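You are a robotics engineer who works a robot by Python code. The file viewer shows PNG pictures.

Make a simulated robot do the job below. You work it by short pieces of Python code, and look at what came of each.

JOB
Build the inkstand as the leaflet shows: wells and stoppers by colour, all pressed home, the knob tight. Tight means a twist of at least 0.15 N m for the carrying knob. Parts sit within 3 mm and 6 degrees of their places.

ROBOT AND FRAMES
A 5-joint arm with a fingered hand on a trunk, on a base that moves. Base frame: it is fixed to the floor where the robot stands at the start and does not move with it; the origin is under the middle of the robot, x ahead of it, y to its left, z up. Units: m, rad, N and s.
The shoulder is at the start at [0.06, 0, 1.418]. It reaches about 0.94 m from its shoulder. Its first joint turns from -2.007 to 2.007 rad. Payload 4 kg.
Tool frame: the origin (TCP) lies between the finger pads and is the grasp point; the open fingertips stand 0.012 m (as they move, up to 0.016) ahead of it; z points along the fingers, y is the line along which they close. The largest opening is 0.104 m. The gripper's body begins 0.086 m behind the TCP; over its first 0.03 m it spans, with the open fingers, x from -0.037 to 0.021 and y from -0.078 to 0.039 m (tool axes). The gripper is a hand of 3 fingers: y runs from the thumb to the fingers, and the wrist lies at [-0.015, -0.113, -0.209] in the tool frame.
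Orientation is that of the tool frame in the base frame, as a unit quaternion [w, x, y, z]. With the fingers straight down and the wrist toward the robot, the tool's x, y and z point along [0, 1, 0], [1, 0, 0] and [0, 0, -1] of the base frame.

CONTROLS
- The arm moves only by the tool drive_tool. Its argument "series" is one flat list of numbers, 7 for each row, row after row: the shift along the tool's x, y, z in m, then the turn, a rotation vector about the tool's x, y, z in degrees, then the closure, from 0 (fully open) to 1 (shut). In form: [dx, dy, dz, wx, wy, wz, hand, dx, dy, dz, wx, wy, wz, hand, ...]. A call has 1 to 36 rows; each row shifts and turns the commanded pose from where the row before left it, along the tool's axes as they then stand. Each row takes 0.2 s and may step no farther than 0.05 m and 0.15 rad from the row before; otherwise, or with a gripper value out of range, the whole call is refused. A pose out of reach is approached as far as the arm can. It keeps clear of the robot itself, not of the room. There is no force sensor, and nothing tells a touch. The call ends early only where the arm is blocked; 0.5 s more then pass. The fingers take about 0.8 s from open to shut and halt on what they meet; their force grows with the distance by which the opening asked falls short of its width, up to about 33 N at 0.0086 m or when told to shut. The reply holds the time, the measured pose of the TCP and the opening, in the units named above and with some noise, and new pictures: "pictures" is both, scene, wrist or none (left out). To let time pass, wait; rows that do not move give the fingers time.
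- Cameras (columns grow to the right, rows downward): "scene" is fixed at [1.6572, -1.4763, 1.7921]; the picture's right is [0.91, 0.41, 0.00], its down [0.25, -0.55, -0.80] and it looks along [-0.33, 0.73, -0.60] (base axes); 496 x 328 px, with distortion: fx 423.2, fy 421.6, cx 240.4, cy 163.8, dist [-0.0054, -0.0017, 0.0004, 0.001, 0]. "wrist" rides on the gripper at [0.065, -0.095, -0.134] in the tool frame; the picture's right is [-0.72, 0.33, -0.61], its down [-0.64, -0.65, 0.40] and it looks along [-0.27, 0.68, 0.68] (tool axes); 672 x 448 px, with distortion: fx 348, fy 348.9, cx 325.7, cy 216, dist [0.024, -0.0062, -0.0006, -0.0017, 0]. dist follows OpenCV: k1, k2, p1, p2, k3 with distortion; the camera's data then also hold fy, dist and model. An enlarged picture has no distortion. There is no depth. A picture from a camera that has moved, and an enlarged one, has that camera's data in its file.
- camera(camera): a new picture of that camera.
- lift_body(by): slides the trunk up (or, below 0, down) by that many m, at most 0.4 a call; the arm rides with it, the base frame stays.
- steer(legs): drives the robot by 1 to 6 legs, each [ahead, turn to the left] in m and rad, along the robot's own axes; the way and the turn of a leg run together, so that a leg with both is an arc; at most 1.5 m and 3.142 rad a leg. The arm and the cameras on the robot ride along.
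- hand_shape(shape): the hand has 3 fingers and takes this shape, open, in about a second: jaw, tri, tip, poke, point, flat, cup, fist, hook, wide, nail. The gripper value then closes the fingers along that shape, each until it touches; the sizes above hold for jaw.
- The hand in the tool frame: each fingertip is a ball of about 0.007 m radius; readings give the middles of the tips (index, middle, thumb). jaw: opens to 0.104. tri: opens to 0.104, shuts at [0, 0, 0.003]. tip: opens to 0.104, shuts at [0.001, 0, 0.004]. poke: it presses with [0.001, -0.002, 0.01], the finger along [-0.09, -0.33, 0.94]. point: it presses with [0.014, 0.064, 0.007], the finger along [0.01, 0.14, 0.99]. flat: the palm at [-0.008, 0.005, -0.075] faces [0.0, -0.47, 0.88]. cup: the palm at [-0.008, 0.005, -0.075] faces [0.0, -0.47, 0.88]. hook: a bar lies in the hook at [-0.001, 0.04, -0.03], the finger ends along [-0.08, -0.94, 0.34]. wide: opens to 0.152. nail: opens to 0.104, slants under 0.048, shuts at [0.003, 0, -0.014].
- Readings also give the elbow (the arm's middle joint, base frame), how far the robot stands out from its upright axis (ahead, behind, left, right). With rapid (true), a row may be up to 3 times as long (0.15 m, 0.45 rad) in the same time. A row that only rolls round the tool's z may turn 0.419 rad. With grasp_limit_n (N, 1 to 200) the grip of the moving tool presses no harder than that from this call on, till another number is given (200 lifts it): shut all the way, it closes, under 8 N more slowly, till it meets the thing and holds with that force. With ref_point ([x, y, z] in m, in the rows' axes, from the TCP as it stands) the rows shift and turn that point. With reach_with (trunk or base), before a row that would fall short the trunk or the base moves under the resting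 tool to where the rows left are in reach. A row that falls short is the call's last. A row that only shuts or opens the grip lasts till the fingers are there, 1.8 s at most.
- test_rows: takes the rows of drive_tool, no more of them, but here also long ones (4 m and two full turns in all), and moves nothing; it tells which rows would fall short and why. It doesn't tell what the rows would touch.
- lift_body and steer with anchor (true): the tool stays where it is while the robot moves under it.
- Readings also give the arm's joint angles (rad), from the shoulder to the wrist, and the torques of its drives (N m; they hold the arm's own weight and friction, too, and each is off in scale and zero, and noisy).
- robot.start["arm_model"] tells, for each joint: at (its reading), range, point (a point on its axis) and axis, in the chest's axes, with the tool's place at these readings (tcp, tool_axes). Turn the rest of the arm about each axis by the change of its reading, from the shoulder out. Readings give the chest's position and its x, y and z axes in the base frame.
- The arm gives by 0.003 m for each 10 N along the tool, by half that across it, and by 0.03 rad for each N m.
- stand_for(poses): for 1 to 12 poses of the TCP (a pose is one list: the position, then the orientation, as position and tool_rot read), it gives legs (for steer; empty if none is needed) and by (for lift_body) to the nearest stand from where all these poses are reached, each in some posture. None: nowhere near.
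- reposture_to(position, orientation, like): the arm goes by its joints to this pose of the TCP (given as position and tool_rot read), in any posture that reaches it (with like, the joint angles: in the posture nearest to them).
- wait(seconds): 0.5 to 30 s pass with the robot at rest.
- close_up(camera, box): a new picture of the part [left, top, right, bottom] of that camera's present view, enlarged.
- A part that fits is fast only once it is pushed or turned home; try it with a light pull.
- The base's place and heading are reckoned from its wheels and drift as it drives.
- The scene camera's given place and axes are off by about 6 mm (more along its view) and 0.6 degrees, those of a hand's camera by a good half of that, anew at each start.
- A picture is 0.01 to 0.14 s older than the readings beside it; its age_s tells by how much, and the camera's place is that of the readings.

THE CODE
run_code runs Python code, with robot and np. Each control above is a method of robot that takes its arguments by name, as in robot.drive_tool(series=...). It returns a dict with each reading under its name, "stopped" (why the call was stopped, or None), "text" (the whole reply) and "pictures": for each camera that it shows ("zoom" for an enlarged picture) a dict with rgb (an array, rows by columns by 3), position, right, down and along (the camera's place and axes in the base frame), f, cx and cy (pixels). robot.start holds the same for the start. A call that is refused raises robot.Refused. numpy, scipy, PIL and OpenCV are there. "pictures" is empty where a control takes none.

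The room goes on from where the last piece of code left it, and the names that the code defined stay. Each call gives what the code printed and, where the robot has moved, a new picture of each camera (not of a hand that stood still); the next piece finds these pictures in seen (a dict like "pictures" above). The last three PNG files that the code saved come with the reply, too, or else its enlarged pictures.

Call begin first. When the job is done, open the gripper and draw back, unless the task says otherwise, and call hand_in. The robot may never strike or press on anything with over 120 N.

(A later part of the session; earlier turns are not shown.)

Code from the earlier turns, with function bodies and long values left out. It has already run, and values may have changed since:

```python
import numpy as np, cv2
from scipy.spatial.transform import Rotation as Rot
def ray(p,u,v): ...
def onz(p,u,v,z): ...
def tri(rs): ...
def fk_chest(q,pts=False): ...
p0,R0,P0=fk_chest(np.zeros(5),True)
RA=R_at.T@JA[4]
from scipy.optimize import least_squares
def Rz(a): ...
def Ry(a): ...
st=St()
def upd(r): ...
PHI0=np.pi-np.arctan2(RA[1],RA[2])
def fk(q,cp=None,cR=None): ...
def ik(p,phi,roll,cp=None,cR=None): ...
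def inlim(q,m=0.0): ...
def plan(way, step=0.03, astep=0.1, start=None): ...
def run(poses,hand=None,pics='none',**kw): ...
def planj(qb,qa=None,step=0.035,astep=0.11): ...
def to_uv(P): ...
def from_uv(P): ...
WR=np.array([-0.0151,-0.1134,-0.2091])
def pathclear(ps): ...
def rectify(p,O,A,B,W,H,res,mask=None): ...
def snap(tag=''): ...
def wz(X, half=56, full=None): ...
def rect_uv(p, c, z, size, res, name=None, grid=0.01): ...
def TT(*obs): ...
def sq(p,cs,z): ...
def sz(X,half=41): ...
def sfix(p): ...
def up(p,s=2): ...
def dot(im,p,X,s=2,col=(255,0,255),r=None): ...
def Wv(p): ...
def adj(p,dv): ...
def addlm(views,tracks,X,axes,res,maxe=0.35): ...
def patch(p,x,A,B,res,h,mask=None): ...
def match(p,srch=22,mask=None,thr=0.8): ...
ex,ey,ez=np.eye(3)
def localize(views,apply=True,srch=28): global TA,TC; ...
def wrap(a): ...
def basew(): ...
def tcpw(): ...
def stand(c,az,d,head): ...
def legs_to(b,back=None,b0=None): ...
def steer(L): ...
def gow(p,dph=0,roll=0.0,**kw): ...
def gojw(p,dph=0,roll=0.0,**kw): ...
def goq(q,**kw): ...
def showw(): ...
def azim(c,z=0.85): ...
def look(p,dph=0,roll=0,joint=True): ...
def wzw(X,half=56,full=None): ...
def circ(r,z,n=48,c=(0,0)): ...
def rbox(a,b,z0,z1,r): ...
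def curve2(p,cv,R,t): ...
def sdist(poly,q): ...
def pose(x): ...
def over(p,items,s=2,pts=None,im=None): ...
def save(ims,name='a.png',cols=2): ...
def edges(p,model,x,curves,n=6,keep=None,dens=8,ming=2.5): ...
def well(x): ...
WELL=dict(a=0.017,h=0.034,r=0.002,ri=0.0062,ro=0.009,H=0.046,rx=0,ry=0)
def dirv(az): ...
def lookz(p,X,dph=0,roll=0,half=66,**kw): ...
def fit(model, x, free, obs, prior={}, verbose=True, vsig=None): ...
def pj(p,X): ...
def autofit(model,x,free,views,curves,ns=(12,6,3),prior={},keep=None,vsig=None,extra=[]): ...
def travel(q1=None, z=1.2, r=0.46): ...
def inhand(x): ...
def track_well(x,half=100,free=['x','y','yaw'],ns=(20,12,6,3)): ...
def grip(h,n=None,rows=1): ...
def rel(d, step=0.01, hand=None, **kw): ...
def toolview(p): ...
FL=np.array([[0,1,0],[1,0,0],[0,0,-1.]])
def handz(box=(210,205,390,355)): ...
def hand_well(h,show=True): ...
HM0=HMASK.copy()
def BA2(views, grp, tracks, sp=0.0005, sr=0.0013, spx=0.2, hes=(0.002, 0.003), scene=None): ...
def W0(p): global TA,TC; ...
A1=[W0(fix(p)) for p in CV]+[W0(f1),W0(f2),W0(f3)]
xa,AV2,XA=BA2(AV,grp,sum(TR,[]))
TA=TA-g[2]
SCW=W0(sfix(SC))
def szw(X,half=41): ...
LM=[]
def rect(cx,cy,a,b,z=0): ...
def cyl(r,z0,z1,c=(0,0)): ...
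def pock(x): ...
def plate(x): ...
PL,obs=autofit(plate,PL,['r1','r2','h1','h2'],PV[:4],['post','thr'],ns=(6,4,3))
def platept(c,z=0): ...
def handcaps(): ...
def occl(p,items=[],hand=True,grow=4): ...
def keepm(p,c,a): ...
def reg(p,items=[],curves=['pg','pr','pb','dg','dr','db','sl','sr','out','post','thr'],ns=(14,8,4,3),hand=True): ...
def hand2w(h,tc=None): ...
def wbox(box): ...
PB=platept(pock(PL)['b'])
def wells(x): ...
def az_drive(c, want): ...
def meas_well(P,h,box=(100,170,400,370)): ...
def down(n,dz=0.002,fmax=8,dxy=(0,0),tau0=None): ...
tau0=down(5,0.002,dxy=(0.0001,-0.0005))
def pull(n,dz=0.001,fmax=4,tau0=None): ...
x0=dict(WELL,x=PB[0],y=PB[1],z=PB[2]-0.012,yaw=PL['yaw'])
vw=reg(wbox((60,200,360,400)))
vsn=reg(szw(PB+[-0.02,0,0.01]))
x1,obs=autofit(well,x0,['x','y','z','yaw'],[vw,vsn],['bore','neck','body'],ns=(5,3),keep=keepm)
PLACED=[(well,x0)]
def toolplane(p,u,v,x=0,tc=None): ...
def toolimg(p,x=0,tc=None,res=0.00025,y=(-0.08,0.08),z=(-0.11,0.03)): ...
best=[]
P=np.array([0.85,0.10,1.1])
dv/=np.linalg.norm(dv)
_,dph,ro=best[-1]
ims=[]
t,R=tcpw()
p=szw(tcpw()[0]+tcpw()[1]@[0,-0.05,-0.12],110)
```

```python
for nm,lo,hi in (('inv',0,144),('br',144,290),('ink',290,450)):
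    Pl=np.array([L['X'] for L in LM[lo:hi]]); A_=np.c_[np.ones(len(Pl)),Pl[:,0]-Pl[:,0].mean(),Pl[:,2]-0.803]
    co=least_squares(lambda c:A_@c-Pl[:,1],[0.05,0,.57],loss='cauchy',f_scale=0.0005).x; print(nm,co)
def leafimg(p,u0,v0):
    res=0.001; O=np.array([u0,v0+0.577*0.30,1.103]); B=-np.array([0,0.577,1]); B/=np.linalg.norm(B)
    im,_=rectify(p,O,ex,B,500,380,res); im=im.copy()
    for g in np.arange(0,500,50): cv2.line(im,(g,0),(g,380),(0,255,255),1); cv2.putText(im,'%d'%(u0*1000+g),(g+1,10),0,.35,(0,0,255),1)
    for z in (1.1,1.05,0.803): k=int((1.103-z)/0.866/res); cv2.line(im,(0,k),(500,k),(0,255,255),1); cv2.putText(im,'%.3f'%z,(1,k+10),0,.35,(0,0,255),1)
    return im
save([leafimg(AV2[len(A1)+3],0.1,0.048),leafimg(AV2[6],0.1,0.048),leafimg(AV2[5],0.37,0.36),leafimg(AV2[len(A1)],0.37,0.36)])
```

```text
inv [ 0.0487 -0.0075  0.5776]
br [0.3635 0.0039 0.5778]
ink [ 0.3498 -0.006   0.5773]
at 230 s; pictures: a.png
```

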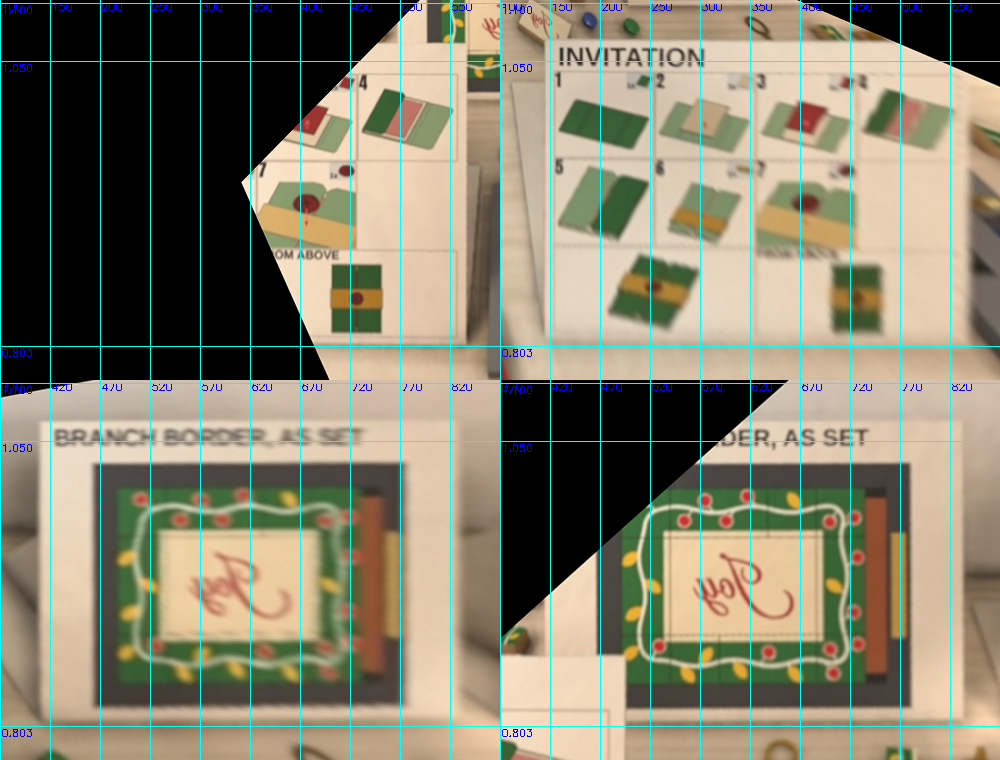

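```python
LEAF=[(0.145,0.567,0.0487,0.201),(0.410,0.832,0.3635,0.516),(0.867,1.29,0.350,0.502),(1.33,1.76,0.35,0.502)]
def hs(gap):
    g=gap*500+7.5; S=[]
    def ch(pts):
        for (a,ra),(b,rb) in zip(pts[:-1],pts[1:]):
            for s in (0,1/3,2/3): S.append((np.array(a)*(1-s)+np.array(b)*s,ra*(1-s)+rb*s))
        S.append((np.array(pts[-1][0],float),pts[-1][1]))
    ch([((0,-g,2),8),((0,-g-10,-20),10),((0,-(0.45*g+30),-53),12),((0,-33,-80),14)])
    for x in (7,-11): ch([((x,g,4),8),((x,g+13,-6),8.5),((x,0.7*g+31,-33),9),((x,32,-80),11)])
    ch([((-3,15,-88),22),((-5,-20,-105),25),((-12,-50,-122),28),((-15,-62,-140),34),((-15,-85,-170),40),((-15,-113,-209),43)])
    ch([((10,-70,-145),15),((68,-100,-142),22)])
    return np.array([a for a,_ in S])/1000,np.array([r for _,r in S])/1000
def leafdist(P):
    D=[]
    for u0,u1,v0,v1 in LEAF:
        a=np.array([v0+0.002,0.803]);b=np.array([v1+0.002,1.067]);d=b-a
        t=np.clip(((P[:,1:]-a)@d)/(d@d),0,1); e=np.linalg.norm(P[:,1:]-(a+t[:,None]*d),axis=1)
        du=np.maximum(0,np.maximum(u0-P[:,0],P[:,0]-u1)); D.append(np.hypot(e,du)-0.003)
        # stays behind the card
        a=np.array([v0+0.185,0.803]);b=np.array([v0+0.11,0.99]);d=b-a
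        t=np.clip(((P[:,1:]-a)@d)/(d@d),0,1); e=np.linalg.norm(P[:,1:]-(a+t[:,None]*d),axis=1)
        du=np.maximum(0,np.maximum(u0+0.07-P[:,0],P[:,0]-u1+0.07)); D.append(np.hypot(e,du)-0.003)
    D.append(0.59-P[:,1])
    return np.min(D,0)
def armsph(q,cp,cR,gap):
    p,R,J=fk_chest(q,True); J=J@cR.T+cp; p=cp+cR@p; R=cR@R; C,r=hs(gap)
    s=np.linspace(0,1,14)[:,None]
    return np.vstack([C@R.T+p,J[3]+(J[2]-J[3])*s,J[2]+(J[1]-J[2])*s]),np.r_[r,np.linspace(0.043,0.055,14),[0.06]*14]
def chestw(b,z): return np.array([b[0],b[1],z]),Rz(b[2])
def curchest(): return to_uv(st.cp)[0],Rz(-TA)@st.cR
def clearq(q,gap=None,ch=None):
    P,r=armsph(q,*(ch or curchest()),st.gap if gap is None else gap); d=leafdist(P)-r; return d.min(),int(d.argmin()),(P[:,2]-r).min()-0.803
def pathclear(ps,gap=None):
    out=[]
    for p,R in ps:
        Rc=st.cR.T@R; ra=Rc@RA; q1=-np.arctan2(*(st.cR.T@(p+R@WR-st.cp)-[0.06,0,0])[1::-1]); M=Rz(q1)@Rc@R0.T
        phi=np.arctan2(M[0,2],M[2,2])%(2*np.pi); M2=Ry(-phi)@M; c=clearq(ik(p,phi,np.arctan2(M2[1,0],M2[0,0])),gap); out.append((c[0],c[2]))
    return np.min(out,0)
def toolR(psi,theta,gamma):
    # closing line at azimuth psi, leaned forward by theta, tipped about the closing line by gamma (deg)
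    return Rz(np.radians(psi))@Ry(np.radians(theta))@Rot.from_rotvec([np.radians(gamma),0,0]).as_matrix()@FL
def arm_angles(R):
    ra=R@RA; az=np.arctan2(ra[1],ra[0]); phi=np.arccos(ra[2]); M=Ry(-phi)@Rz(-az)@R@R0.T; return az,phi,np.arctan2(M[1,0],M[0,0])
def stand_R(p,R,dw,head):
    # base pose so that the wrist is dw from the shoulder axis
    az,phi,ro=arm_angles(R); w=np.array(p)+R@WR; sh=w[:2]-dw*np.array([np.cos(az),np.sin(az)]); h=np.radians(head)
    return np.r_[sh-0.06*np.array([np.cos(h),np.sin(h)]),h]
GW=np.array([0.3625,0.3995]); res=[]
for theta in (0,8,12,16):
  for gamma in (0,-5,-10,-15,-20,5,10,15):
    R=toolR(68.1,theta,gamma); az,phi,ro=arm_angles(R); p=np.r_[GW,0.834]; bb=None
    for dw in np.arange(0.36,0.62,0.02):
        b=stand_R(p,R,dw,np.degrees(az))
        if np.hypot(b[0]-0.06,b[1]-0.045)<0.40 or b[1]>-0.2: continue
        for z in (1.47,1.44,1.41,1.38):
            ch=chestw(b,z); q=ik(p,phi,ro,*ch)
            if inlim(q,0.03) and q[2]>0.3:
                c=clearq(q,0.046,ch)
                if bb is None or c[0]>bb[0][0]+1e-4: bb=(c,b,z,q)
    if bb: print(theta,gamma,'az %.1f'%np.degrees(az),'clear %.3f #%d'%bb[0][:2],bb[1][:2],bb[2],bb[3].round(2))
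```

```text
0 5 az 74.7 clear -0.019 #53 [ 0.1769 -0.3547] 1.38 [0.   1.81 0.53 0.14 0.14]
0 10 az 81.1 clear 0.000 #52 [ 0.2777 -0.2978] 1.38 [ 0.    1.56  1.15 -0.24  0.29]
0 15 az 87.1 clear -0.004 #29 [ 0.3582 -0.2307] 1.47 [ 0.    1.76  1.16 -0.47  0.42]
8 5 az 76.3 clear 0.002 #29 [ 0.2055 -0.3315] 1.38 [0.   1.74 0.64 0.25 0.18]
8 10 az 84.0 clear -0.004 #29 [ 0.3181 -0.2744] 1.47 [ 0.    1.84  0.81 -0.03  0.35]
8 15 az 91.0 clear -0.010 #29 [ 0.4036 -0.2047] 1.47 [ 0.    1.71  1.22 -0.35  0.5 ]
12 5 az 77.4 clear 0.001 #30 [ 0.2245 -0.3201] 1.41 [0.   1.89 0.41 0.4  0.2 ]
12 10 az 86.2 clear -0.006 #30 [ 0.3469 -0.242 ] 1.47 [ 0.    1.77  0.97 -0.06  0.39]
12 15 az 93.9 clear -0.011 #30 [ 0.4352 -0.2097] 1.47 [ 0.    1.72  1.16 -0.23  0.56]
16 5 az 79.1 clear -0.002 #30 [ 0.2488 -0.3091] 1.41 [0.   1.86 0.47 0.45 0.23]
16 10 az 89.1 clear -0.009 #30 [ 0.3815 -0.2087] 1.47 [ 0.    1.71  1.1  -0.07  0.45]
16 15 az 97.6 clear -0.015 #30 [ 0.477  -0.2119] 1.47 [ 0.    1.73  1.08 -0.1   0.63]
at 230 s; pictures: none, as the robot has not moved
```

```python
grip(0.5)
gojw([0.8,0.02,1.2]); travel(q1=-1.1)
RW=np.array([0.086,0.034]); b=stand(RW,116.3,0.58,25); print(basew(),b); L=legs_to(b,back=True); print(L)
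steer(L); print(azim(RW))
HMASK=HM0.copy(); cv2.fillPoly(HMASK,[np.array([(295,235),(330,195),(360,165),(420,130),(420,300),(340,400),(250,395),(245,340),(320,310),(325,270)])],0)
v1=look([0.38,-0.03,1.17],5); v2=look([0.25,-0.08,1.1],5)
localize([v1,v2]); print(azim(RW))
```

```text
[ 0.6669 -0.4496  0.3581] [ 0.3021 -0.5046  0.4363]
[[0.0, -0.20841040410389233], [-0.36883886180438724, 0.0], [0.0, 0.2866498178655297]]
base now [ 0.2881 -0.5126] 26.1
114.88216783484367
loc n 194 d [0.2 1.8 3.9] med 0.14 inl 0.89
loc n 186 d [ 0.  0. -0.] med 0.13 inl 0.94
114.75683388340956
at 241 s; pictures: scene, wrist
```

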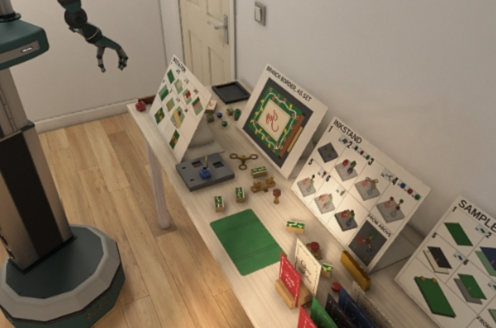

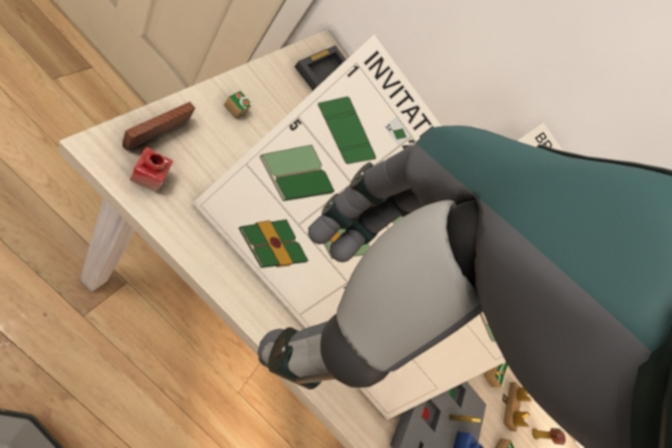

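```python
steer([[az_drive(RW,116.3),0]])
R3=np.r_[RW,0]
za=lookz(R3-0.10*dirv(116)-0.05*dirv(206)+[0,0,0.93],R3+[0,0,0.825],half=110)
zb=lookz(R3+0.01*dirv(116)-0.04*dirv(206)+[0,0,0.93],R3+[0,0,0.825],dph=8,half=130)
xr=dict(WELL,x=0.085,y=0.034,z=0.803,yaw=np.radians(26.3))
xr,obs=autofit(well,xr,['x','y','z','yaw'],[za,zb],['body','bore','neck'],ns=(20,12,8,5,3),vsig=0.0007)
save([over(p,[(well,xr)],1) for p in (za,zb)]); print(azim(RW))
```

```text
az 114.75683388340956 drive 0.01562005989376749
base now [ 0.3036 -0.502 ] 26.0
x=86.87(0.50) y=34.06(0.55) z=800.18(0.63) yaw=26.89(0.22) | n 239 med mm 0.19
  offs [[-0.1, 0.7, 0.2], [0.2, -0.7, -0.1]]
116.37645046506867
at 247 s; pictures: scene, wrist, a.png
```

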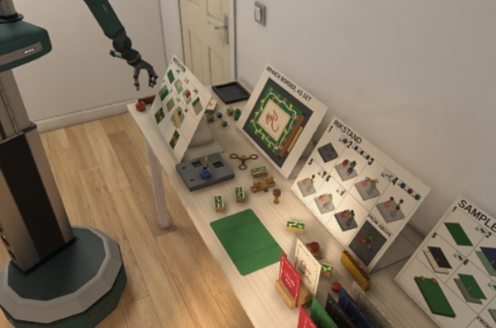

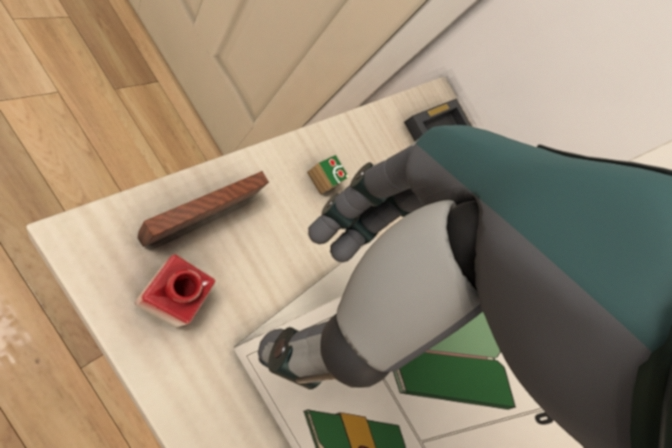

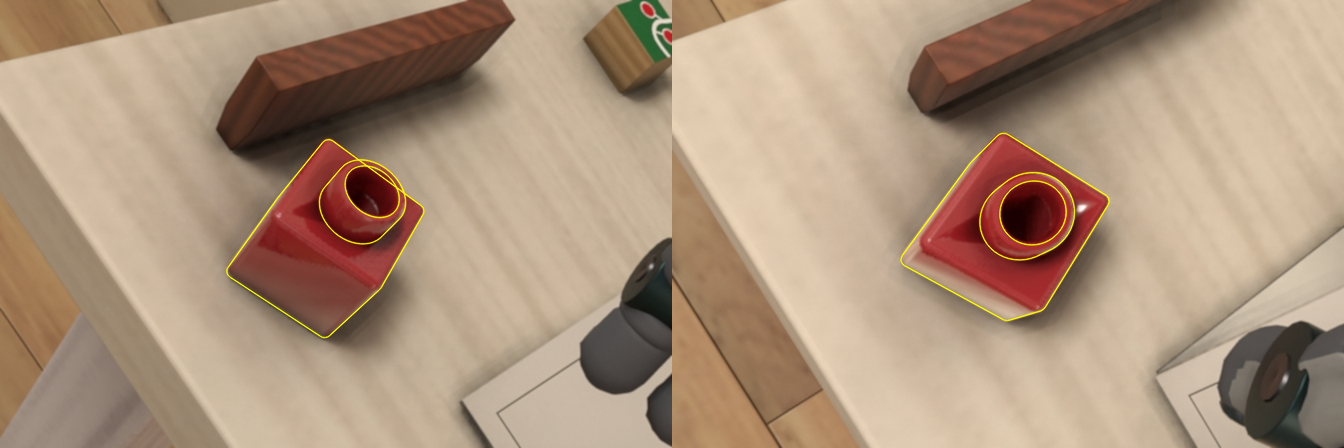

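```python
bar=tri([ray(za,275,90),ray(zb,945-672,84)]); print(bar, onz(za,514,19,bar[0][2]), onz(za,236,151,0.802))
def tw(x,half=100,free=['x','y','yaw'],ns=(14,8,5,3)):
    z=Wv(wzw([x['x'],x['y'],x['z']+0.025],half)); x,_=autofit(well,x,free,[z],['body','bore','neck'],ns=ns); return x,z
xr['z']=0.802
tg=np.array([xr['x'],xr['y'],0.834])+0.001*dirv(206)
C,r=hs(0.044); P=C@toolR(116.4,0,0).T+tg
d=np.hypot(np.maximum(P[:,0]-bar[0][0],0),np.maximum(P[:,2]-bar[0][2],0))-r; print('bar clearance',d.min(),d.argmin())
gow(tg+[0,0,0.06],hand=0.575); gow(tg+[0,0,0.035],step=0.012); upd(robot.wait(seconds=0.5)); showw()
xr,z=tw(xr); print(inhand(xr)[0]); save(over(z,[(well,xr)],1))
```

```text
(array([0.0469, 0.0368, 0.8328]), [0.0003243022491932371, 0.00032430224919325875]) [0.0463 0.1382 0.8328] [0.048 0.036 0.802]
bar clearance 0.007139617533857449 13
tcp [0.0859 0.0305 0.8692] yaw_y 116.18 z [-0.0006 -0.0028 -1.    ] q [-1.578  1.475  1.419 -0.394  0.003] gap 0.0444 tau [  0.22 -21.9   -4.91  -1.01   0.08] chest z 1.4185
x=86.27(0.04) y=33.18(0.05) yaw=28.25(0.30) | n 155 med mm 0.16
[-0.0016  0.0024  0.0672]
at 249 s; pictures: scene, wrist, a.png
```

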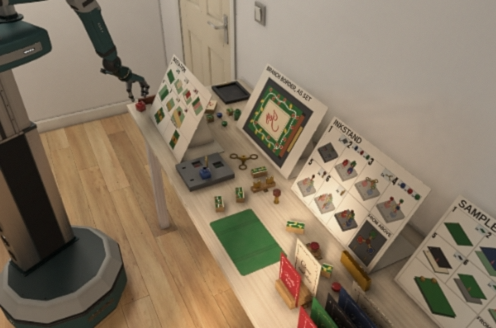

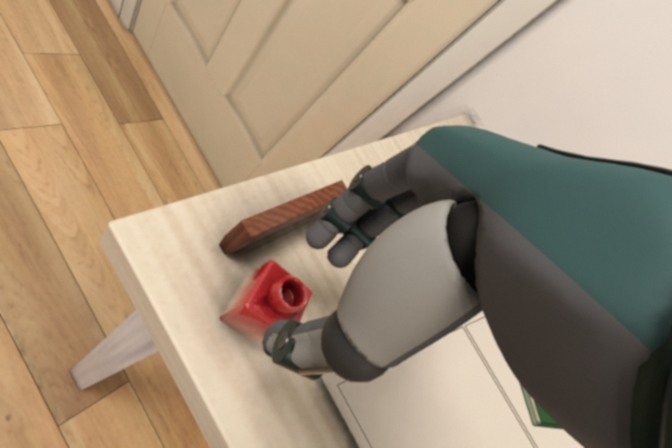

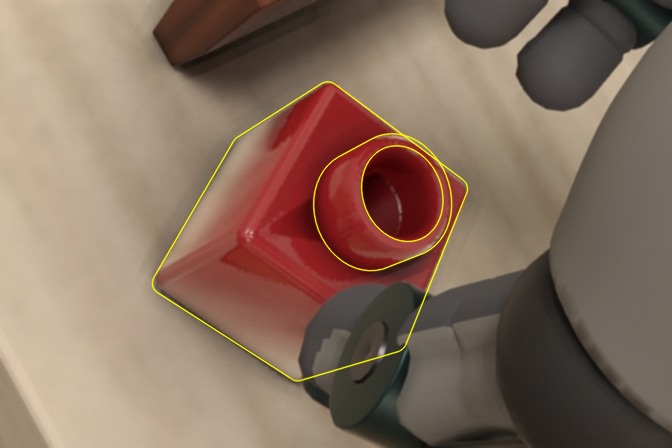

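```python
ims=[]
for zz in (0.852,0.834):
    tg=np.array([xr['x'],xr['y'],zz])+0.001*dirv(206)
    rel(tg-tcpw()[0],0.008); upd(robot.wait(seconds=0.5)); showw()
    xr,z=tw(xr); e=inhand(xr)[0]; print('in hand',e); ims.append(over(z,[(well,xr)],1))
    if np.hypot(e[0],e[1])>0.004: break
save(ims)
```

```text
tcp [0.0839 0.0331 0.8516] yaw_y 116.29 z [-0.0006 -0.0028 -1.    ] q [-1.58   1.531  1.354 -0.386  0.003] gap 0.0444 tau [ -0.17 -21.92  -5.06  -1.07   0.04] chest z 1.4185
x=86.32(0.04) y=33.46(0.05) yaw=27.40(0.33) | n 173 med mm 0.17
in hand [-0.0024 -0.0006  0.0496]
tcp [0.0857 0.0327 0.8342] yaw_y 116.18 z [-0.0006 -0.0028 -1.    ] q [-1.576  1.583  1.299 -0.382  0.002] gap 0.0444 tau [  0.01 -21.73  -4.96  -0.97   0.08] chest z 1.4185
x=87.69(0.04) y=33.65(0.05) yaw=26.11(0.35) | n 179 med mm 0.16
in hand [-0.0023  0.      0.0322]
at 252 s; pictures: scene, wrist, a.png
```

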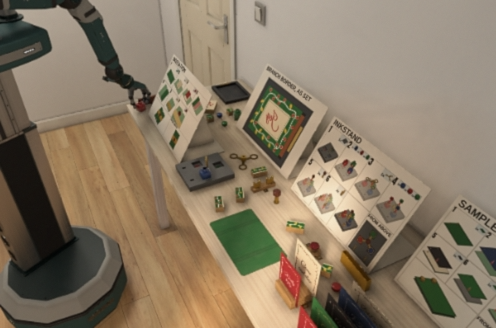

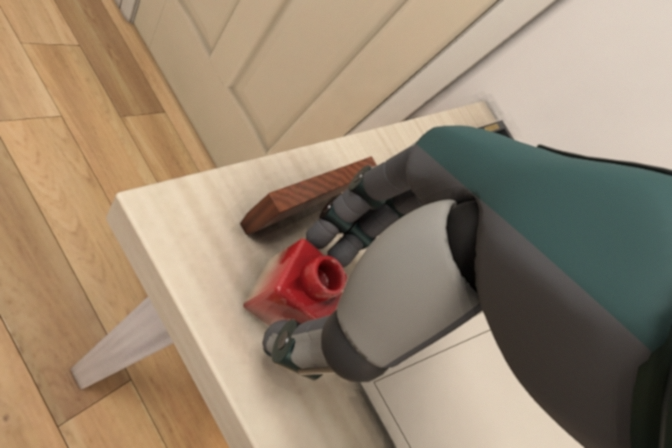

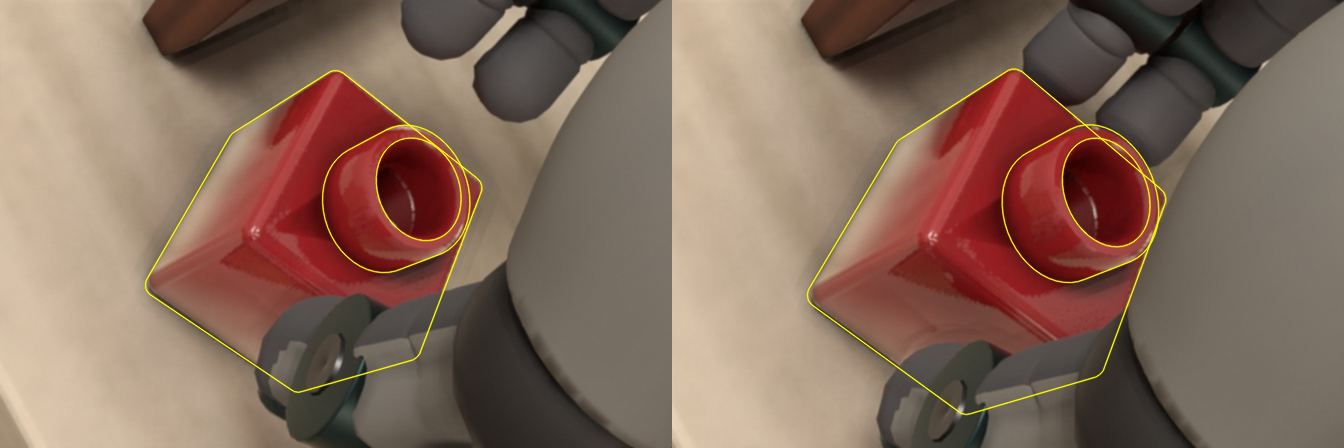

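```python
grip(1.0,12); print(st.gap,st.tips.ravel())
rel([0,0,0.05]); upd(robot.wait(seconds=0.5))
hr=dict(WELL,x=0,y=-0.002,z=-0.032,yaw=0); hr,im=hand_well(hr); save(im,'b.png')
assert 0.022<st.gap<0.034 and abs(hr['z']+0.032)<0.004
gow([0.14,-0.07,1.0]); gojw([0.17,-0.08,1.2]); travel(q1=-1.2)
PR=platept(pock(PL)['r']); b=stand(PR,90.3-np.degrees(hr['yaw']),0.56,20); L=legs_to(b,back=False); print(L)
steer(L)
HMASK=HM0.copy(); cv2.fillPoly(HMASK,[np.array([(235,305),(295,232),(330,200),(360,165),(420,130),(420,300),(340,400),(250,395),(245,345)])],0); HM2=HMASK
v1=snap(); v2=look([0.72,0.05,1.08],5); localize([v1,v2]); print(azim(PR)); hr,im=hand_well(hr)
```

```text
0.0314 [ 0.0053  0.0214  0.0039 -0.011   0.0215  0.0024  0.0003 -0.023   0.0029]
x=0.59(0.21) y=-2.34(0.12) z=-34.16(0.28) yaw=0.19(0.35) rx=-0.74(0.15) ry=-0.76(0.18) | n 156 med mm 0.1
[[0.0, -0.3661923662876978], [0.2863438262809741, 0.0], [0.0, 0.2590229781853086]]
base now [ 0.594  -0.4855] 19.5
loc n 354 d [-2.3 -0.2 -2.4] med 0.25 inl 0.91
loc n 346 d [-0. -0. -0.] med 0.24 inl 0.92
91.14597796961172
x=0.71(0.16) y=-1.23(0.09) z=-34.48(0.26) yaw=-0.28(0.28) rx=0.72(0.15) ry=0.16(0.17) | n 157 med mm 0.09
at 268 s; pictures: scene, wrist, b.png
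```

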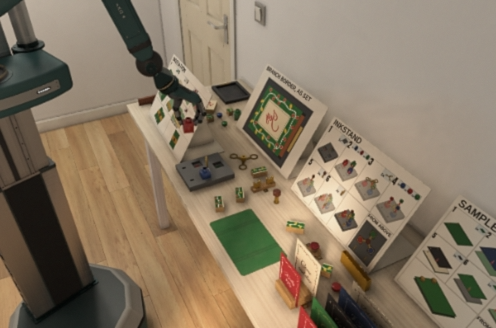

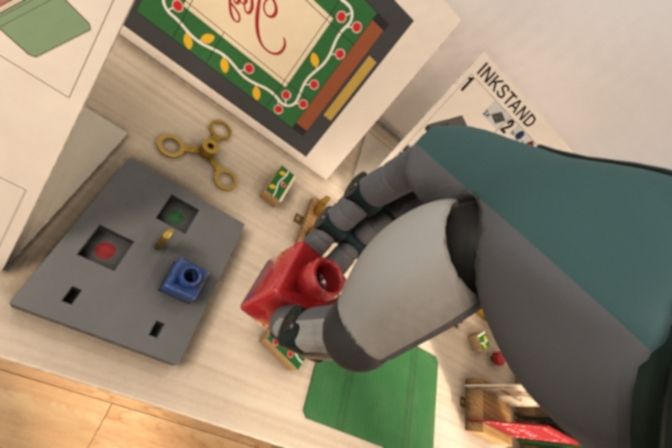

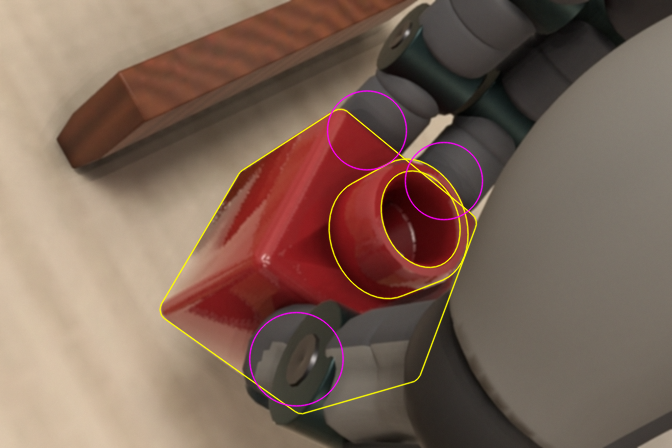

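```python
def checkw(way,gap=None):
    ps=plan([(from_uv(p)[0],PHI0+np.radians(d),r) for p,d,r in way]); c=pathclear(ps,gap); print('clear',c); return ps,c
ps,c=checkw([([PR[0]+0.02,PR[1]-0.03,0.95],0,0),([PR[0],PR[1],0.92],0,0),([PR[0],PR[1],0.875],0,0)]); assert c[0]>0.015
run(ps); upd(robot.wait(seconds=0.5)); showw()
BOXR=(200,150,470,330+0)
BOXR=(130,170,430,400)
hr,xw,e=meas_well(PR,hr,BOXR)
```

```text
clear [0.0349 0.0599]
tcp [0.6225 0.1033 0.875 ] yaw_y 91.08 z [-0.0018 -0.007  -1.    ] q [-1.253  1.445  1.48  -0.421  0.003] gap 0.0297 tau [  0.21 -22.74  -4.81  -1.06   0.1 ] chest z 1.4178
x=-0.37(0.15) y=-1.19(0.09) z=-33.35(0.26) yaw=0.97(0.29) rx=0.62(0.15) ry=0.62(0.17) | n 155 med mm 0.1
  reg off [-0.5  0.1  0.7] 127
  reg off [0.2 0.1 1.1] 142
wrist only [-0.1   1.2  17.41] tilt [-1.   0.7]
x=622.88(0.06) y=102.91(0.10) z=842.65(0.14) | n 132 med mm 0.13
REL mm [-0.43  1.29 17.7 ] yaw err 1.72
at 271 s; pictures: scene, wrist, a.png
```

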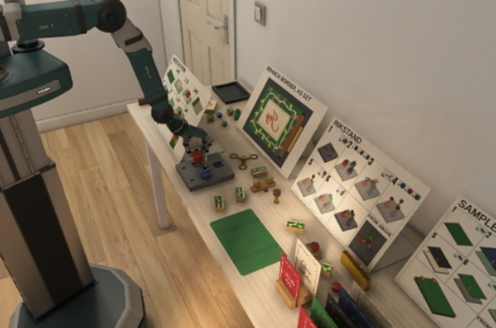

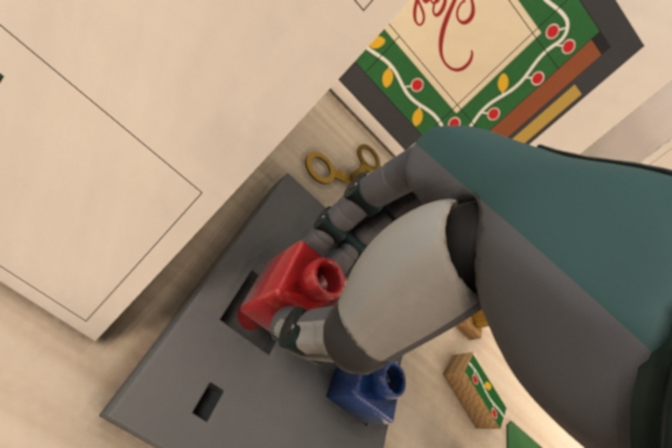

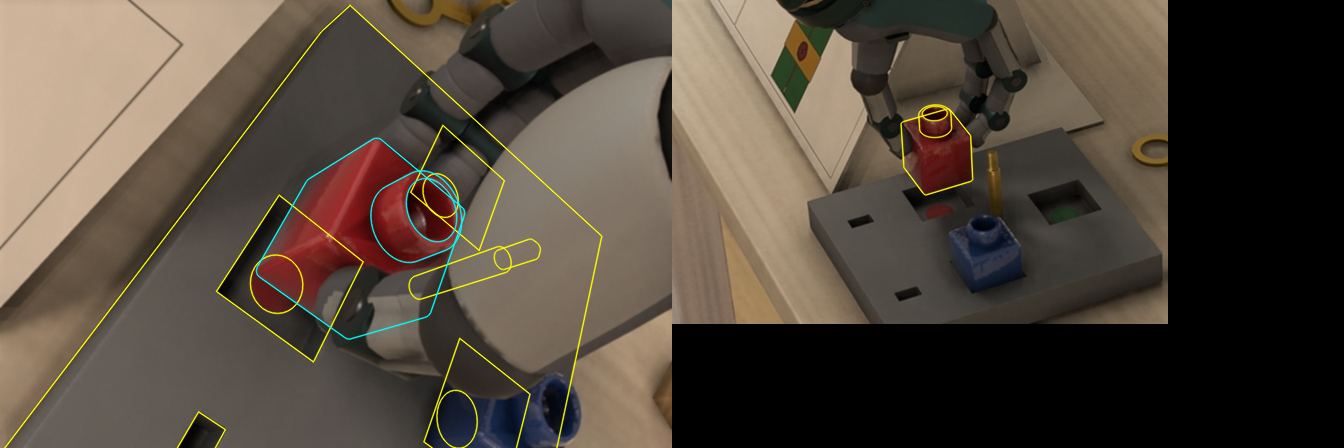

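```python
rel([0.0,-0.01,0.06],0.02); rel([0.02,0,0])
steer([[az_drive(PR,azim(PR)-1.4),0]]); print(azim(PR))
gow([PR[0],PR[1],0.93]); gow([PR[0],PR[1],0.870],step=0.015); upd(robot.wait(seconds=0.5))
hr,xw,e=meas_well(PR,hr,BOXR)
rel([-e[0],-e[1],0.003-e[2]]); upd(robot.wait(seconds=0.5))
hr,xw,e=meas_well(PR,hr,BOXR)
```

```text
az 91.15675490117486 drive -0.014743215392164569
base now [ 0.5819 -0.4869] 19.5
89.91180665250913
x=-0.17(0.16) y=-2.04(0.10) z=-33.88(0.27) yaw=0.64(0.29) rx=-0.11(0.16) ry=0.25(0.17) | n 154 med mm 0.11
  reg off [-0.6  0.8 -0.1] 115
  reg off [0.2 0.1 1.1] 132
wrist only [ 1.83 -1.01  9.16] tilt [-0.3 -0.1]
x=625.01(0.08) y=100.14(0.11) z=835.81(0.16) | n 131 med mm 0.15
REL mm [ 1.7  -1.49 10.86] yaw err 0.05
x=-0.16(0.16) y=-2.01(0.10) z=-33.91(0.27) yaw=0.62(0.29) rx=-0.03(0.16) ry=0.27(0.17) | n 154 med mm 0.11
  reg off [ 0.1  1.6 -0.9] 111
  reg off [0.3 0.1 1.2] 119
wrist only [1.44 1.41 2.04] tilt [-0.3 -0. ]
x=623.59(0.07) y=101.52(0.10) z=828.51(0.14) | n 135 med mm 0.14
REL mm [ 0.28 -0.11  3.57] yaw err 0.02
at 277 s; pictures: scene, wrist, a.png
```

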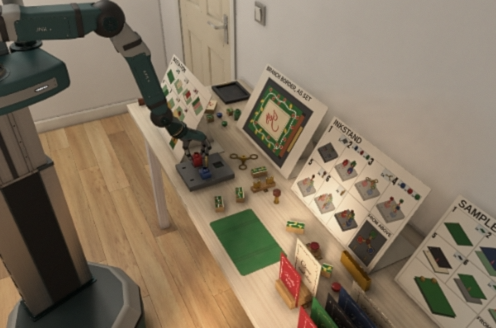

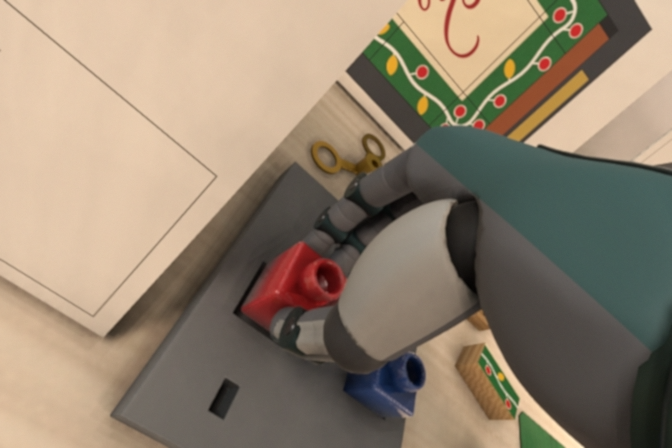

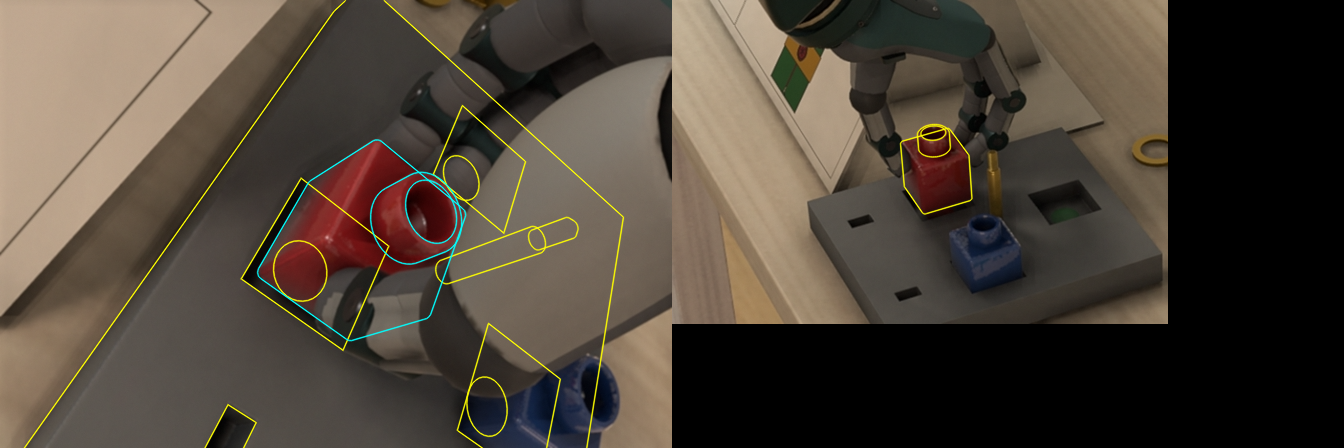

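```python
tau0=down(14,0.002,fmax=9,dxy=(-0.0004,-0.0002))
x0r=dict(WELL,x=PR[0],y=PR[1],z=PR[2]-0.012,yaw=PL['yaw'])
z=reg(szw(PR+[0,0,0.015]),[(well,x0r)]); save(over(z,[(well,x0r)],2))
```

```text
cmd -2.0 got -2.7 F 0.5 tcp [621.7 101.8 859.1] dtau [-0.4   0.31 -0.5   0.05  0.01] gap 0.0294
cmd -4.0 got -3.6 F -0.6 tcp [622.6 102.1 858.2] dtau [ 0.51 -0.34 -0.18 -0.04 -0.01] gap 0.0294
cmd -6.0 got -6.3 F 0.3 tcp [621.3 101.8 855.5] dtau [-0.15  0.18  0.29 -0.01  0.03] gap 0.0294
cmd -8.0 got -6.4 F 2.7 tcp [622.6 100.9 855.4] dtau [ 0.86  1.56  0.38  0.29 -0.06] gap 0.0294
cmd -10.0 got -9.9 F -0.2 tcp [622.8 102.5 851.9] dtau [ 0.16 -0.13  0.04 -0.04  0.1 ] gap 0.0295
cmd -12.0 got -11.8 F 0.3 tcp [623.1 101.2 850. ] dtau [ 0.24  0.17  0.02 -0.01  0.05] gap 0.0303
cmd -14.0 got -14.5 F -0.1 tcp [622.7 101.6 847.3] dtau [ 0.21 -0.08 -0.06 -0.15 -0.02] gap 0.0303
cmd -16.0 got -16.1 F -0.9 tcp [622.1 102.3 845.7] dtau [ 0.36 -0.54  0.19 -0.04  0.01] gap 0.0303
cmd -18.0 got -16.5 F 2.6 tcp [621.9 102.5 845.3] dtau [ 0.52  1.46  0.76  0.25 -0.02] gap 0.0303
cmd -20.0 got -17.2 F 6.3 tcp [622.  102.6 844.6] dtau [ 2.01  3.61  1.51  0.83 -0.07] gap 0.0305
cmd -22.0 got -17.7 F 9.4 tcp [621.9 102.9 844.1] dtau [ 1.06  5.34  2.85  1.41 -0.14] gap 0.0317
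  reg off [0.1 0.1 1. ] 106
at 283 s; pictures: scene, wrist, a.png
```

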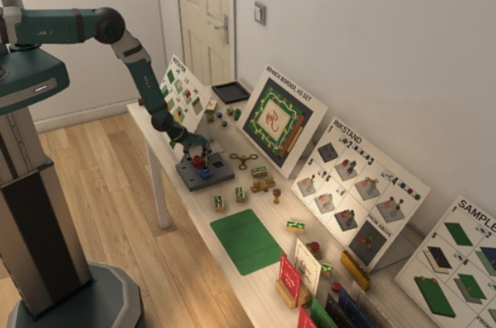

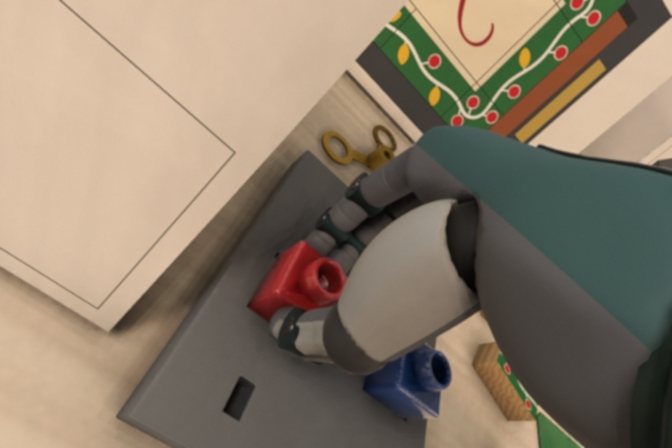

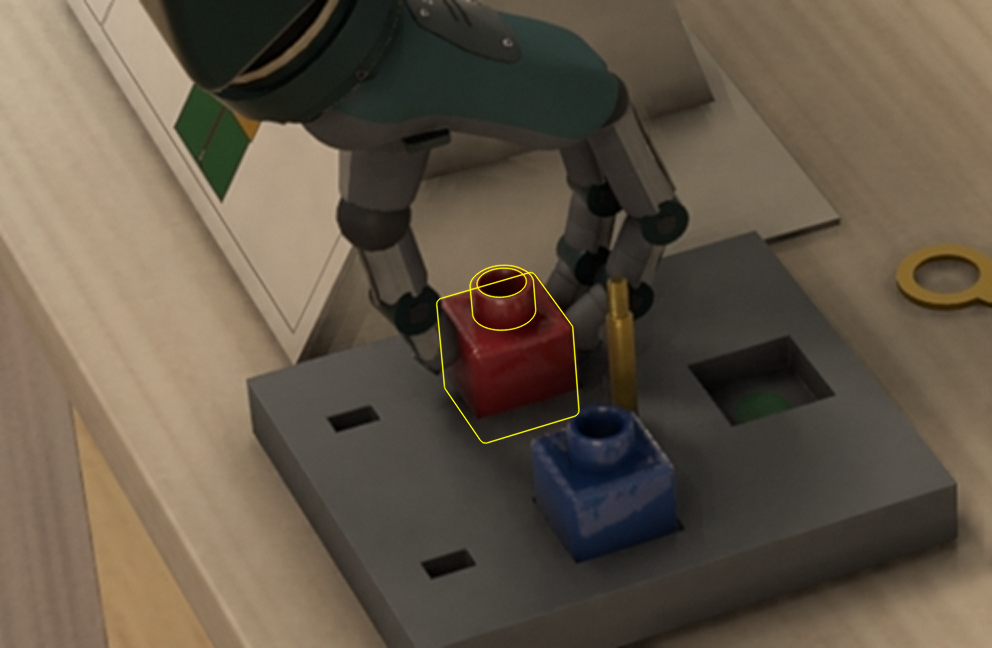

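```python
rel([0,0,0.004]); grip(0.575); rel([0,0,0.06],0.015); rel([0.01,-0.03,0.04],0.02)
PLACED.append((well,x0r))
z=reg(szw(PR+[0.02,0,0.015])); save(over(z,PLACED,2))
res=[]
for m in (0,4,8,12):
 for theta in (0,3,6,9):
  for gamma in (0,3,6,9):
   for xo in (0.001,0.005):
    R=toolR(68.1+m,theta,gamma); az,phi,ro=arm_angles(R); p=np.r_[GW,0.836]+xo*dirv(158); bb=None
    for dw in np.arange(0.36,0.62,0.02):
        b=stand_R(p,R,dw,np.degrees(az))
        if np.hypot(b[0]-0.06,b[1]-0.045)<0.39 or b[1]>-0.2: continue
        for z in (1.47,1.43,1.39):
            ch=chestw(b,z); q=ik(p,phi,ro,*ch)
            if inlim(q,0.03) and q[2]>0.4:
                c=clearq(q,0.044,ch)
                if bb is None or c[0]>bb[0][0]+1e-4: bb=(c,b,z,q)
    if bb: res.append((m,bb[0][0],theta,gamma,xo,round(np.degrees(az),1),bb[0][1],bb[1][:2].round(3),bb[2],bb[3].round(2)))
for m in (0,4,8,12):
    for r_ in sorted([r for r in res if r[0]==m],key=lambda r:-r[1])[:4]: print(*[round(a,4) if isinstance(a,float) else a for a in r_])
```

```text
reg off [0.2 0.  1.2] 128
0 0.0055 6 6 0.005 77.3 29 [ 0.217 -0.321] 1.43 [0.   1.9  0.48 0.21 0.2 ]
0 0.0052 9 6 0.005 78.2 29 [ 0.231 -0.313] 1.43 [0.   1.87 0.53 0.24 0.22]
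0 0.0042 0 9 0.005 79.8 52 [ 0.257 -0.292] 1.39 [ 0.    1.59  1.13 -0.23  0.26]
0 0.0032 3 6 0.005 76.6 53 [ 0.205 -0.33 ] 1.39 [0.   1.72 0.75 0.07 0.19]
4 0.0119 6 3 0.005 76.7 29 [ 0.208 -0.316] 1.39 [0.   1.69 0.78 0.12 0.1 ]
4 0.0116 9 3 0.005 77.2 30 [ 0.212 -0.326] 1.39 [0.   1.77 0.6  0.28 0.11]
4 0.0086 3 6 0.005 80.6 29 [ 0.263 -0.299] 1.43 [ 0.    1.74  0.87 -0.07  0.19]
4 0.0082 9 3 0.001 77.2 30 [ 0.216 -0.327] 1.39 [0.   1.77 0.6  0.28 0.11]
8 0.0148 3 3 0.005 80.4 29 [ 0.258 -0.296] 1.43 [ 0.    1.74  0.87 -0.07  0.09]
8 0.0146 6 3 0.005 80.7 29 [ 0.261 -0.305] 1.43 [0.   1.78 0.74 0.08 0.1 ]
8 0.014 9 0 0.001 76.1 30 [ 0.199 -0.321] 1.39 [0.   1.76 0.61 0.28 0.  ]
8 0.0132 9 3 0.005 81.2 30 [ 0.269 -0.295] 1.47 [0.   1.99 0.42 0.24 0.11]
12 0.0207 6 0 0.005 80.1 30 [ 0.25  -0.302] 1.43 [0.   1.78 0.75 0.08 0.  ]
12 0.0193 9 0 0.005 80.1 30 [ 0.249 -0.31 ] 1.43 [0.   1.85 0.56 0.24 0.  ]
12 0.0175 3 0 0.001 80.1 29 [ 0.256 -0.295] 1.43 [ 0.    1.73  0.88 -0.06  0.  ]
12 0.0173 6 0 0.001 80.1 30 [ 0.254 -0.303] 1.43 [0.   1.78 0.75 0.08 0.  ]
at 287 s; pictures: scene, wrist, a.png
```

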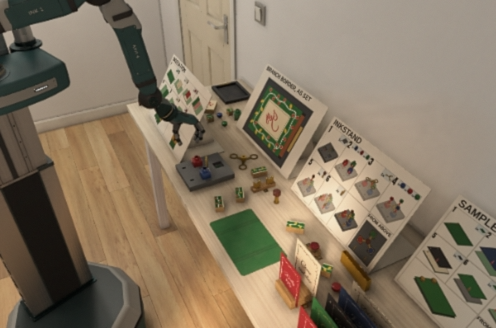

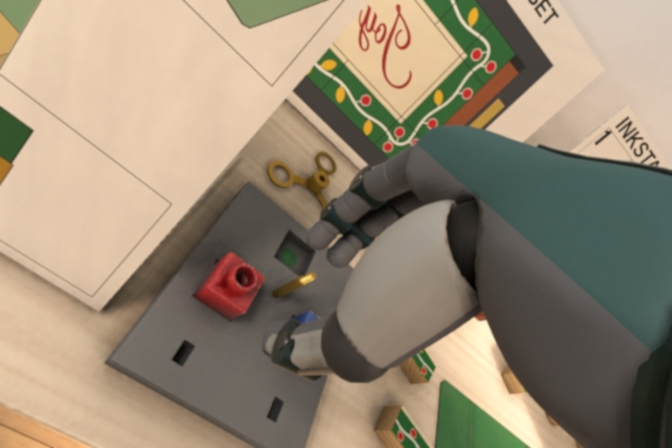

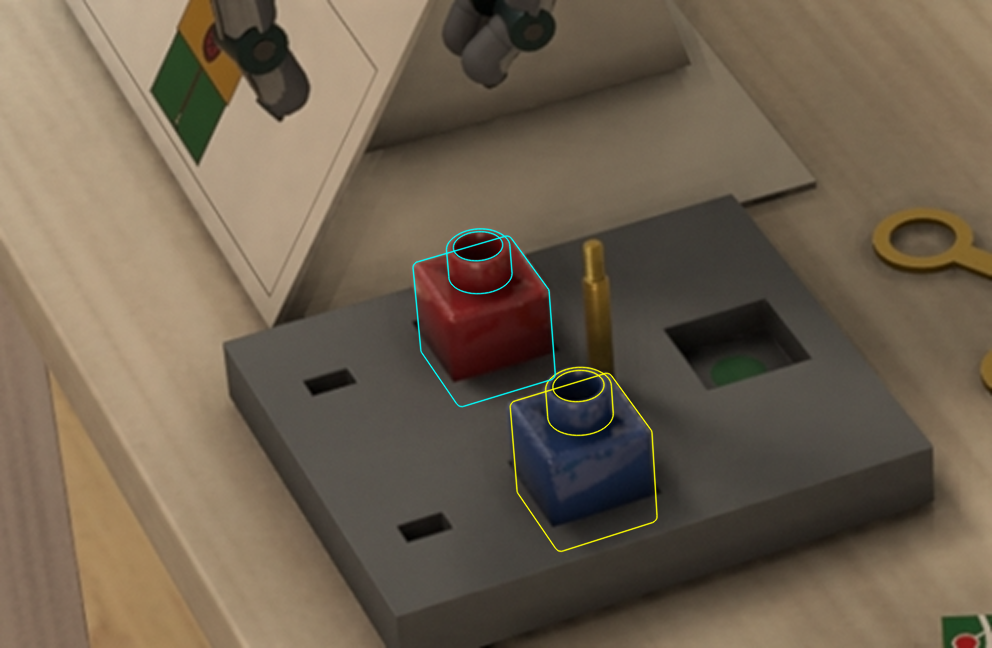

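```python
gow([0.66,0.03,1.05]); gojw([0.68,0.0,1.2]); travel(q1=0.0)
RG=toolR(78.3,7,0); pg=np.r_[GW,0.836]+0.002*dirv(168)
for dw in (0.52,0.54,0.56,0.58):
  for z in (1.45,1.42,1.39):
    b=stand_R(pg,RG,dw,78.3); ch=chestw(b,z); q=ik(pg,*arm_angles(RG)[1:],*ch)
    if q is not None: print(dw,z,b[:2],round(np.hypot(b[0]-0.06,b[1]-0.045),3),q.round(2),np.round(clearq(q,0.046,ch),4))
def line_legs(b):
    # along the present heading to the goal's line, turn, then straight in
    b0=basew(); d0=np.array([np.cos(b0[2]),np.sin(b0[2])]); d1=np.array([np.cos(b[2]),np.sin(b[2])])
    t,s=np.linalg.solve(np.c_[d0,d1],b[:2]-b0[:2]); return [[float(t),0],[0,float(wrap(b[2]-b0[2]))],[float(s),0]]
b=stand_R(pg,RG,0.56,78.3); L=line_legs(b); print(L)
steer(L[:2]); steer([[L[2][0]-0.1,0]])
HMASK=HM0.copy(); cv2.fillPoly(HMASK,[np.array([(295,235),(330,195),(360,165),(420,130),(420,300),(340,400),(250,395),(245,340),(320,310),(325,270)])],0); HM1=HMASK
v1=snap(); localize([v1]); print(basew(),b)
```

```text
0.52 1.45 [ 0.24   -0.2564] 0.351 [ 0.    1.73  0.95 -0.06  0.  ] [ 0.0171 30.      0.0173]
0.52 1.42 [ 0.24   -0.2564] 0.351 [ 0.    1.63  1.08 -0.09  0.  ] [ 0.0171 30.      0.0173]
0.52 1.39 [ 0.24   -0.2564] 0.351 [ 0.    1.53  1.19 -0.1   0.  ] [ 0.0171 30.      0.0173]
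0.54 1.45 [ 0.236  -0.2759] 0.366 [0.   1.79 0.81 0.02 0.  ] [ 0.0171 30.      0.0173]
0.54 1.42 [ 0.236  -0.2759] 0.366 [ 0.    1.67  0.96 -0.01  0.  ] [ 0.0171 30.      0.0173]
0.54 1.39 [ 0.236  -0.2759] 0.366 [ 0.    1.57  1.08 -0.03  0.  ] [ 0.0171 30.      0.0173]
0.56 1.45 [ 0.2319 -0.2955] 0.381 [0.   1.87 0.62 0.13 0.  ] [ 0.0171 30.      0.0173]
0.56 1.42 [ 0.2319 -0.2955] 0.381 [0.   1.73 0.81 0.08 0.  ] [ 0.0171 30.      0.0173]
0.56 1.39 [ 0.2319 -0.2955] 0.381 [0.   1.62 0.95 0.05 0.  ] [ 0.0171 30.      0.0173]
0.58 1.42 [ 0.2279 -0.3151] 0.397 [0.   1.81 0.62 0.19 0.  ] [ 0.0171 30.      0.0173]
0.58 1.39 [ 0.2279 -0.3151] 0.397 [0.   1.68 0.8  0.14 0.  ] [ 0.0171 30.      0.0173]
[[-0.4461367424228597, 0], [0, 1.0259063238821486], [0.3476893999685036, 0]]
base now [ 0.1556 -0.6356] 78.2
base now [ 0.2089 -0.3991] 78.0
loc n 109 d [-1.1 -0.8  5.3] med 0.17 inl 0.95
loc n 105 d [-0.   0.   0.1] med 0.17 inl 0.97
[ 0.2069 -0.3972  1.3553] [ 0.2319 -0.2955  1.3666]
at 300 s; pictures: scene, wrist
```

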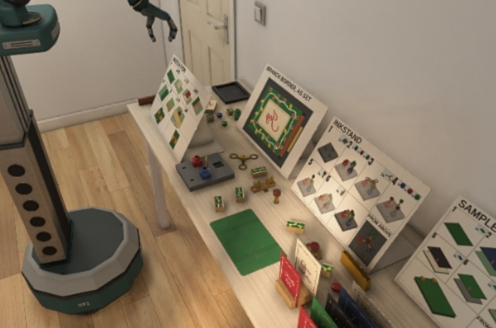

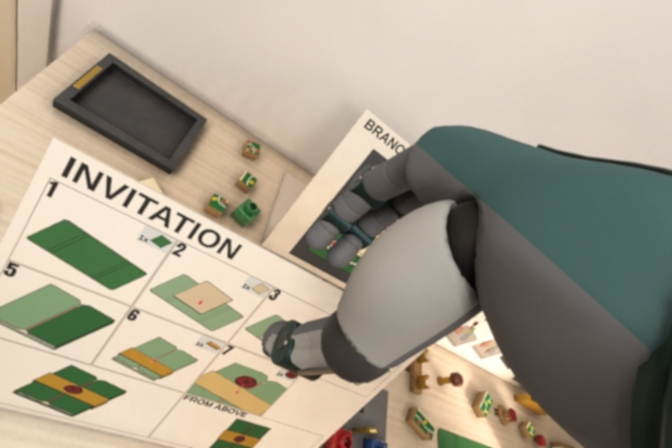

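```python
steer([[0.105,0]])
v1=snap()
ps,c=checkw([([0.34,0.28,1.17],7,0)]); assert c[0]>0.03; run(ps); upd(robot.wait(seconds=0.5)); v2=snap(); za=wzw([*GW,0.825],70)
ps,c=checkw([([0.37,0.39,1.12],10,0)]); assert c[0]>0.02; run(ps); upd(robot.wait(seconds=0.5)); v3=snap(); zb=wzw([*GW,0.825],70)
localize([v1,v2,v3]); print(basew(),azim(GW,0.95)); za=Wv(za);zb=Wv(zb)
xg=dict(WELL,x=GW[0],y=GW[1],z=0.802,yaw=np.radians(68.1))
xg,obs=autofit(well,xg,['x','y','yaw'],[za,zb],['body','bore','neck'],ns=(20,12,8,5,3),vsig=0.0007)
save([over(p,[(well,xg)],1) for p in (za,zb)])
```

```text
base now [ 0.2305 -0.2862] 78.0
clear [0.1041 0.3514]
clear [0.0928 0.2999]
loc n 224 d [-0.   1.4  1.5] med 0.21 inl 0.81
loc n 219 d [-0.  0.  0.] med 0.21 inl 0.82
[ 0.2296 -0.2871  1.3597] 77.90133300765035
x=361.70(0.50) y=398.89(0.51) yaw=69.04(0.24) | n 230 med mm 0.18
  offs [[0.1, 1.1, 1.4], [-0.1, -1.1, 0.7]]
at 306 s; pictures: scene, wrist, a.png
```

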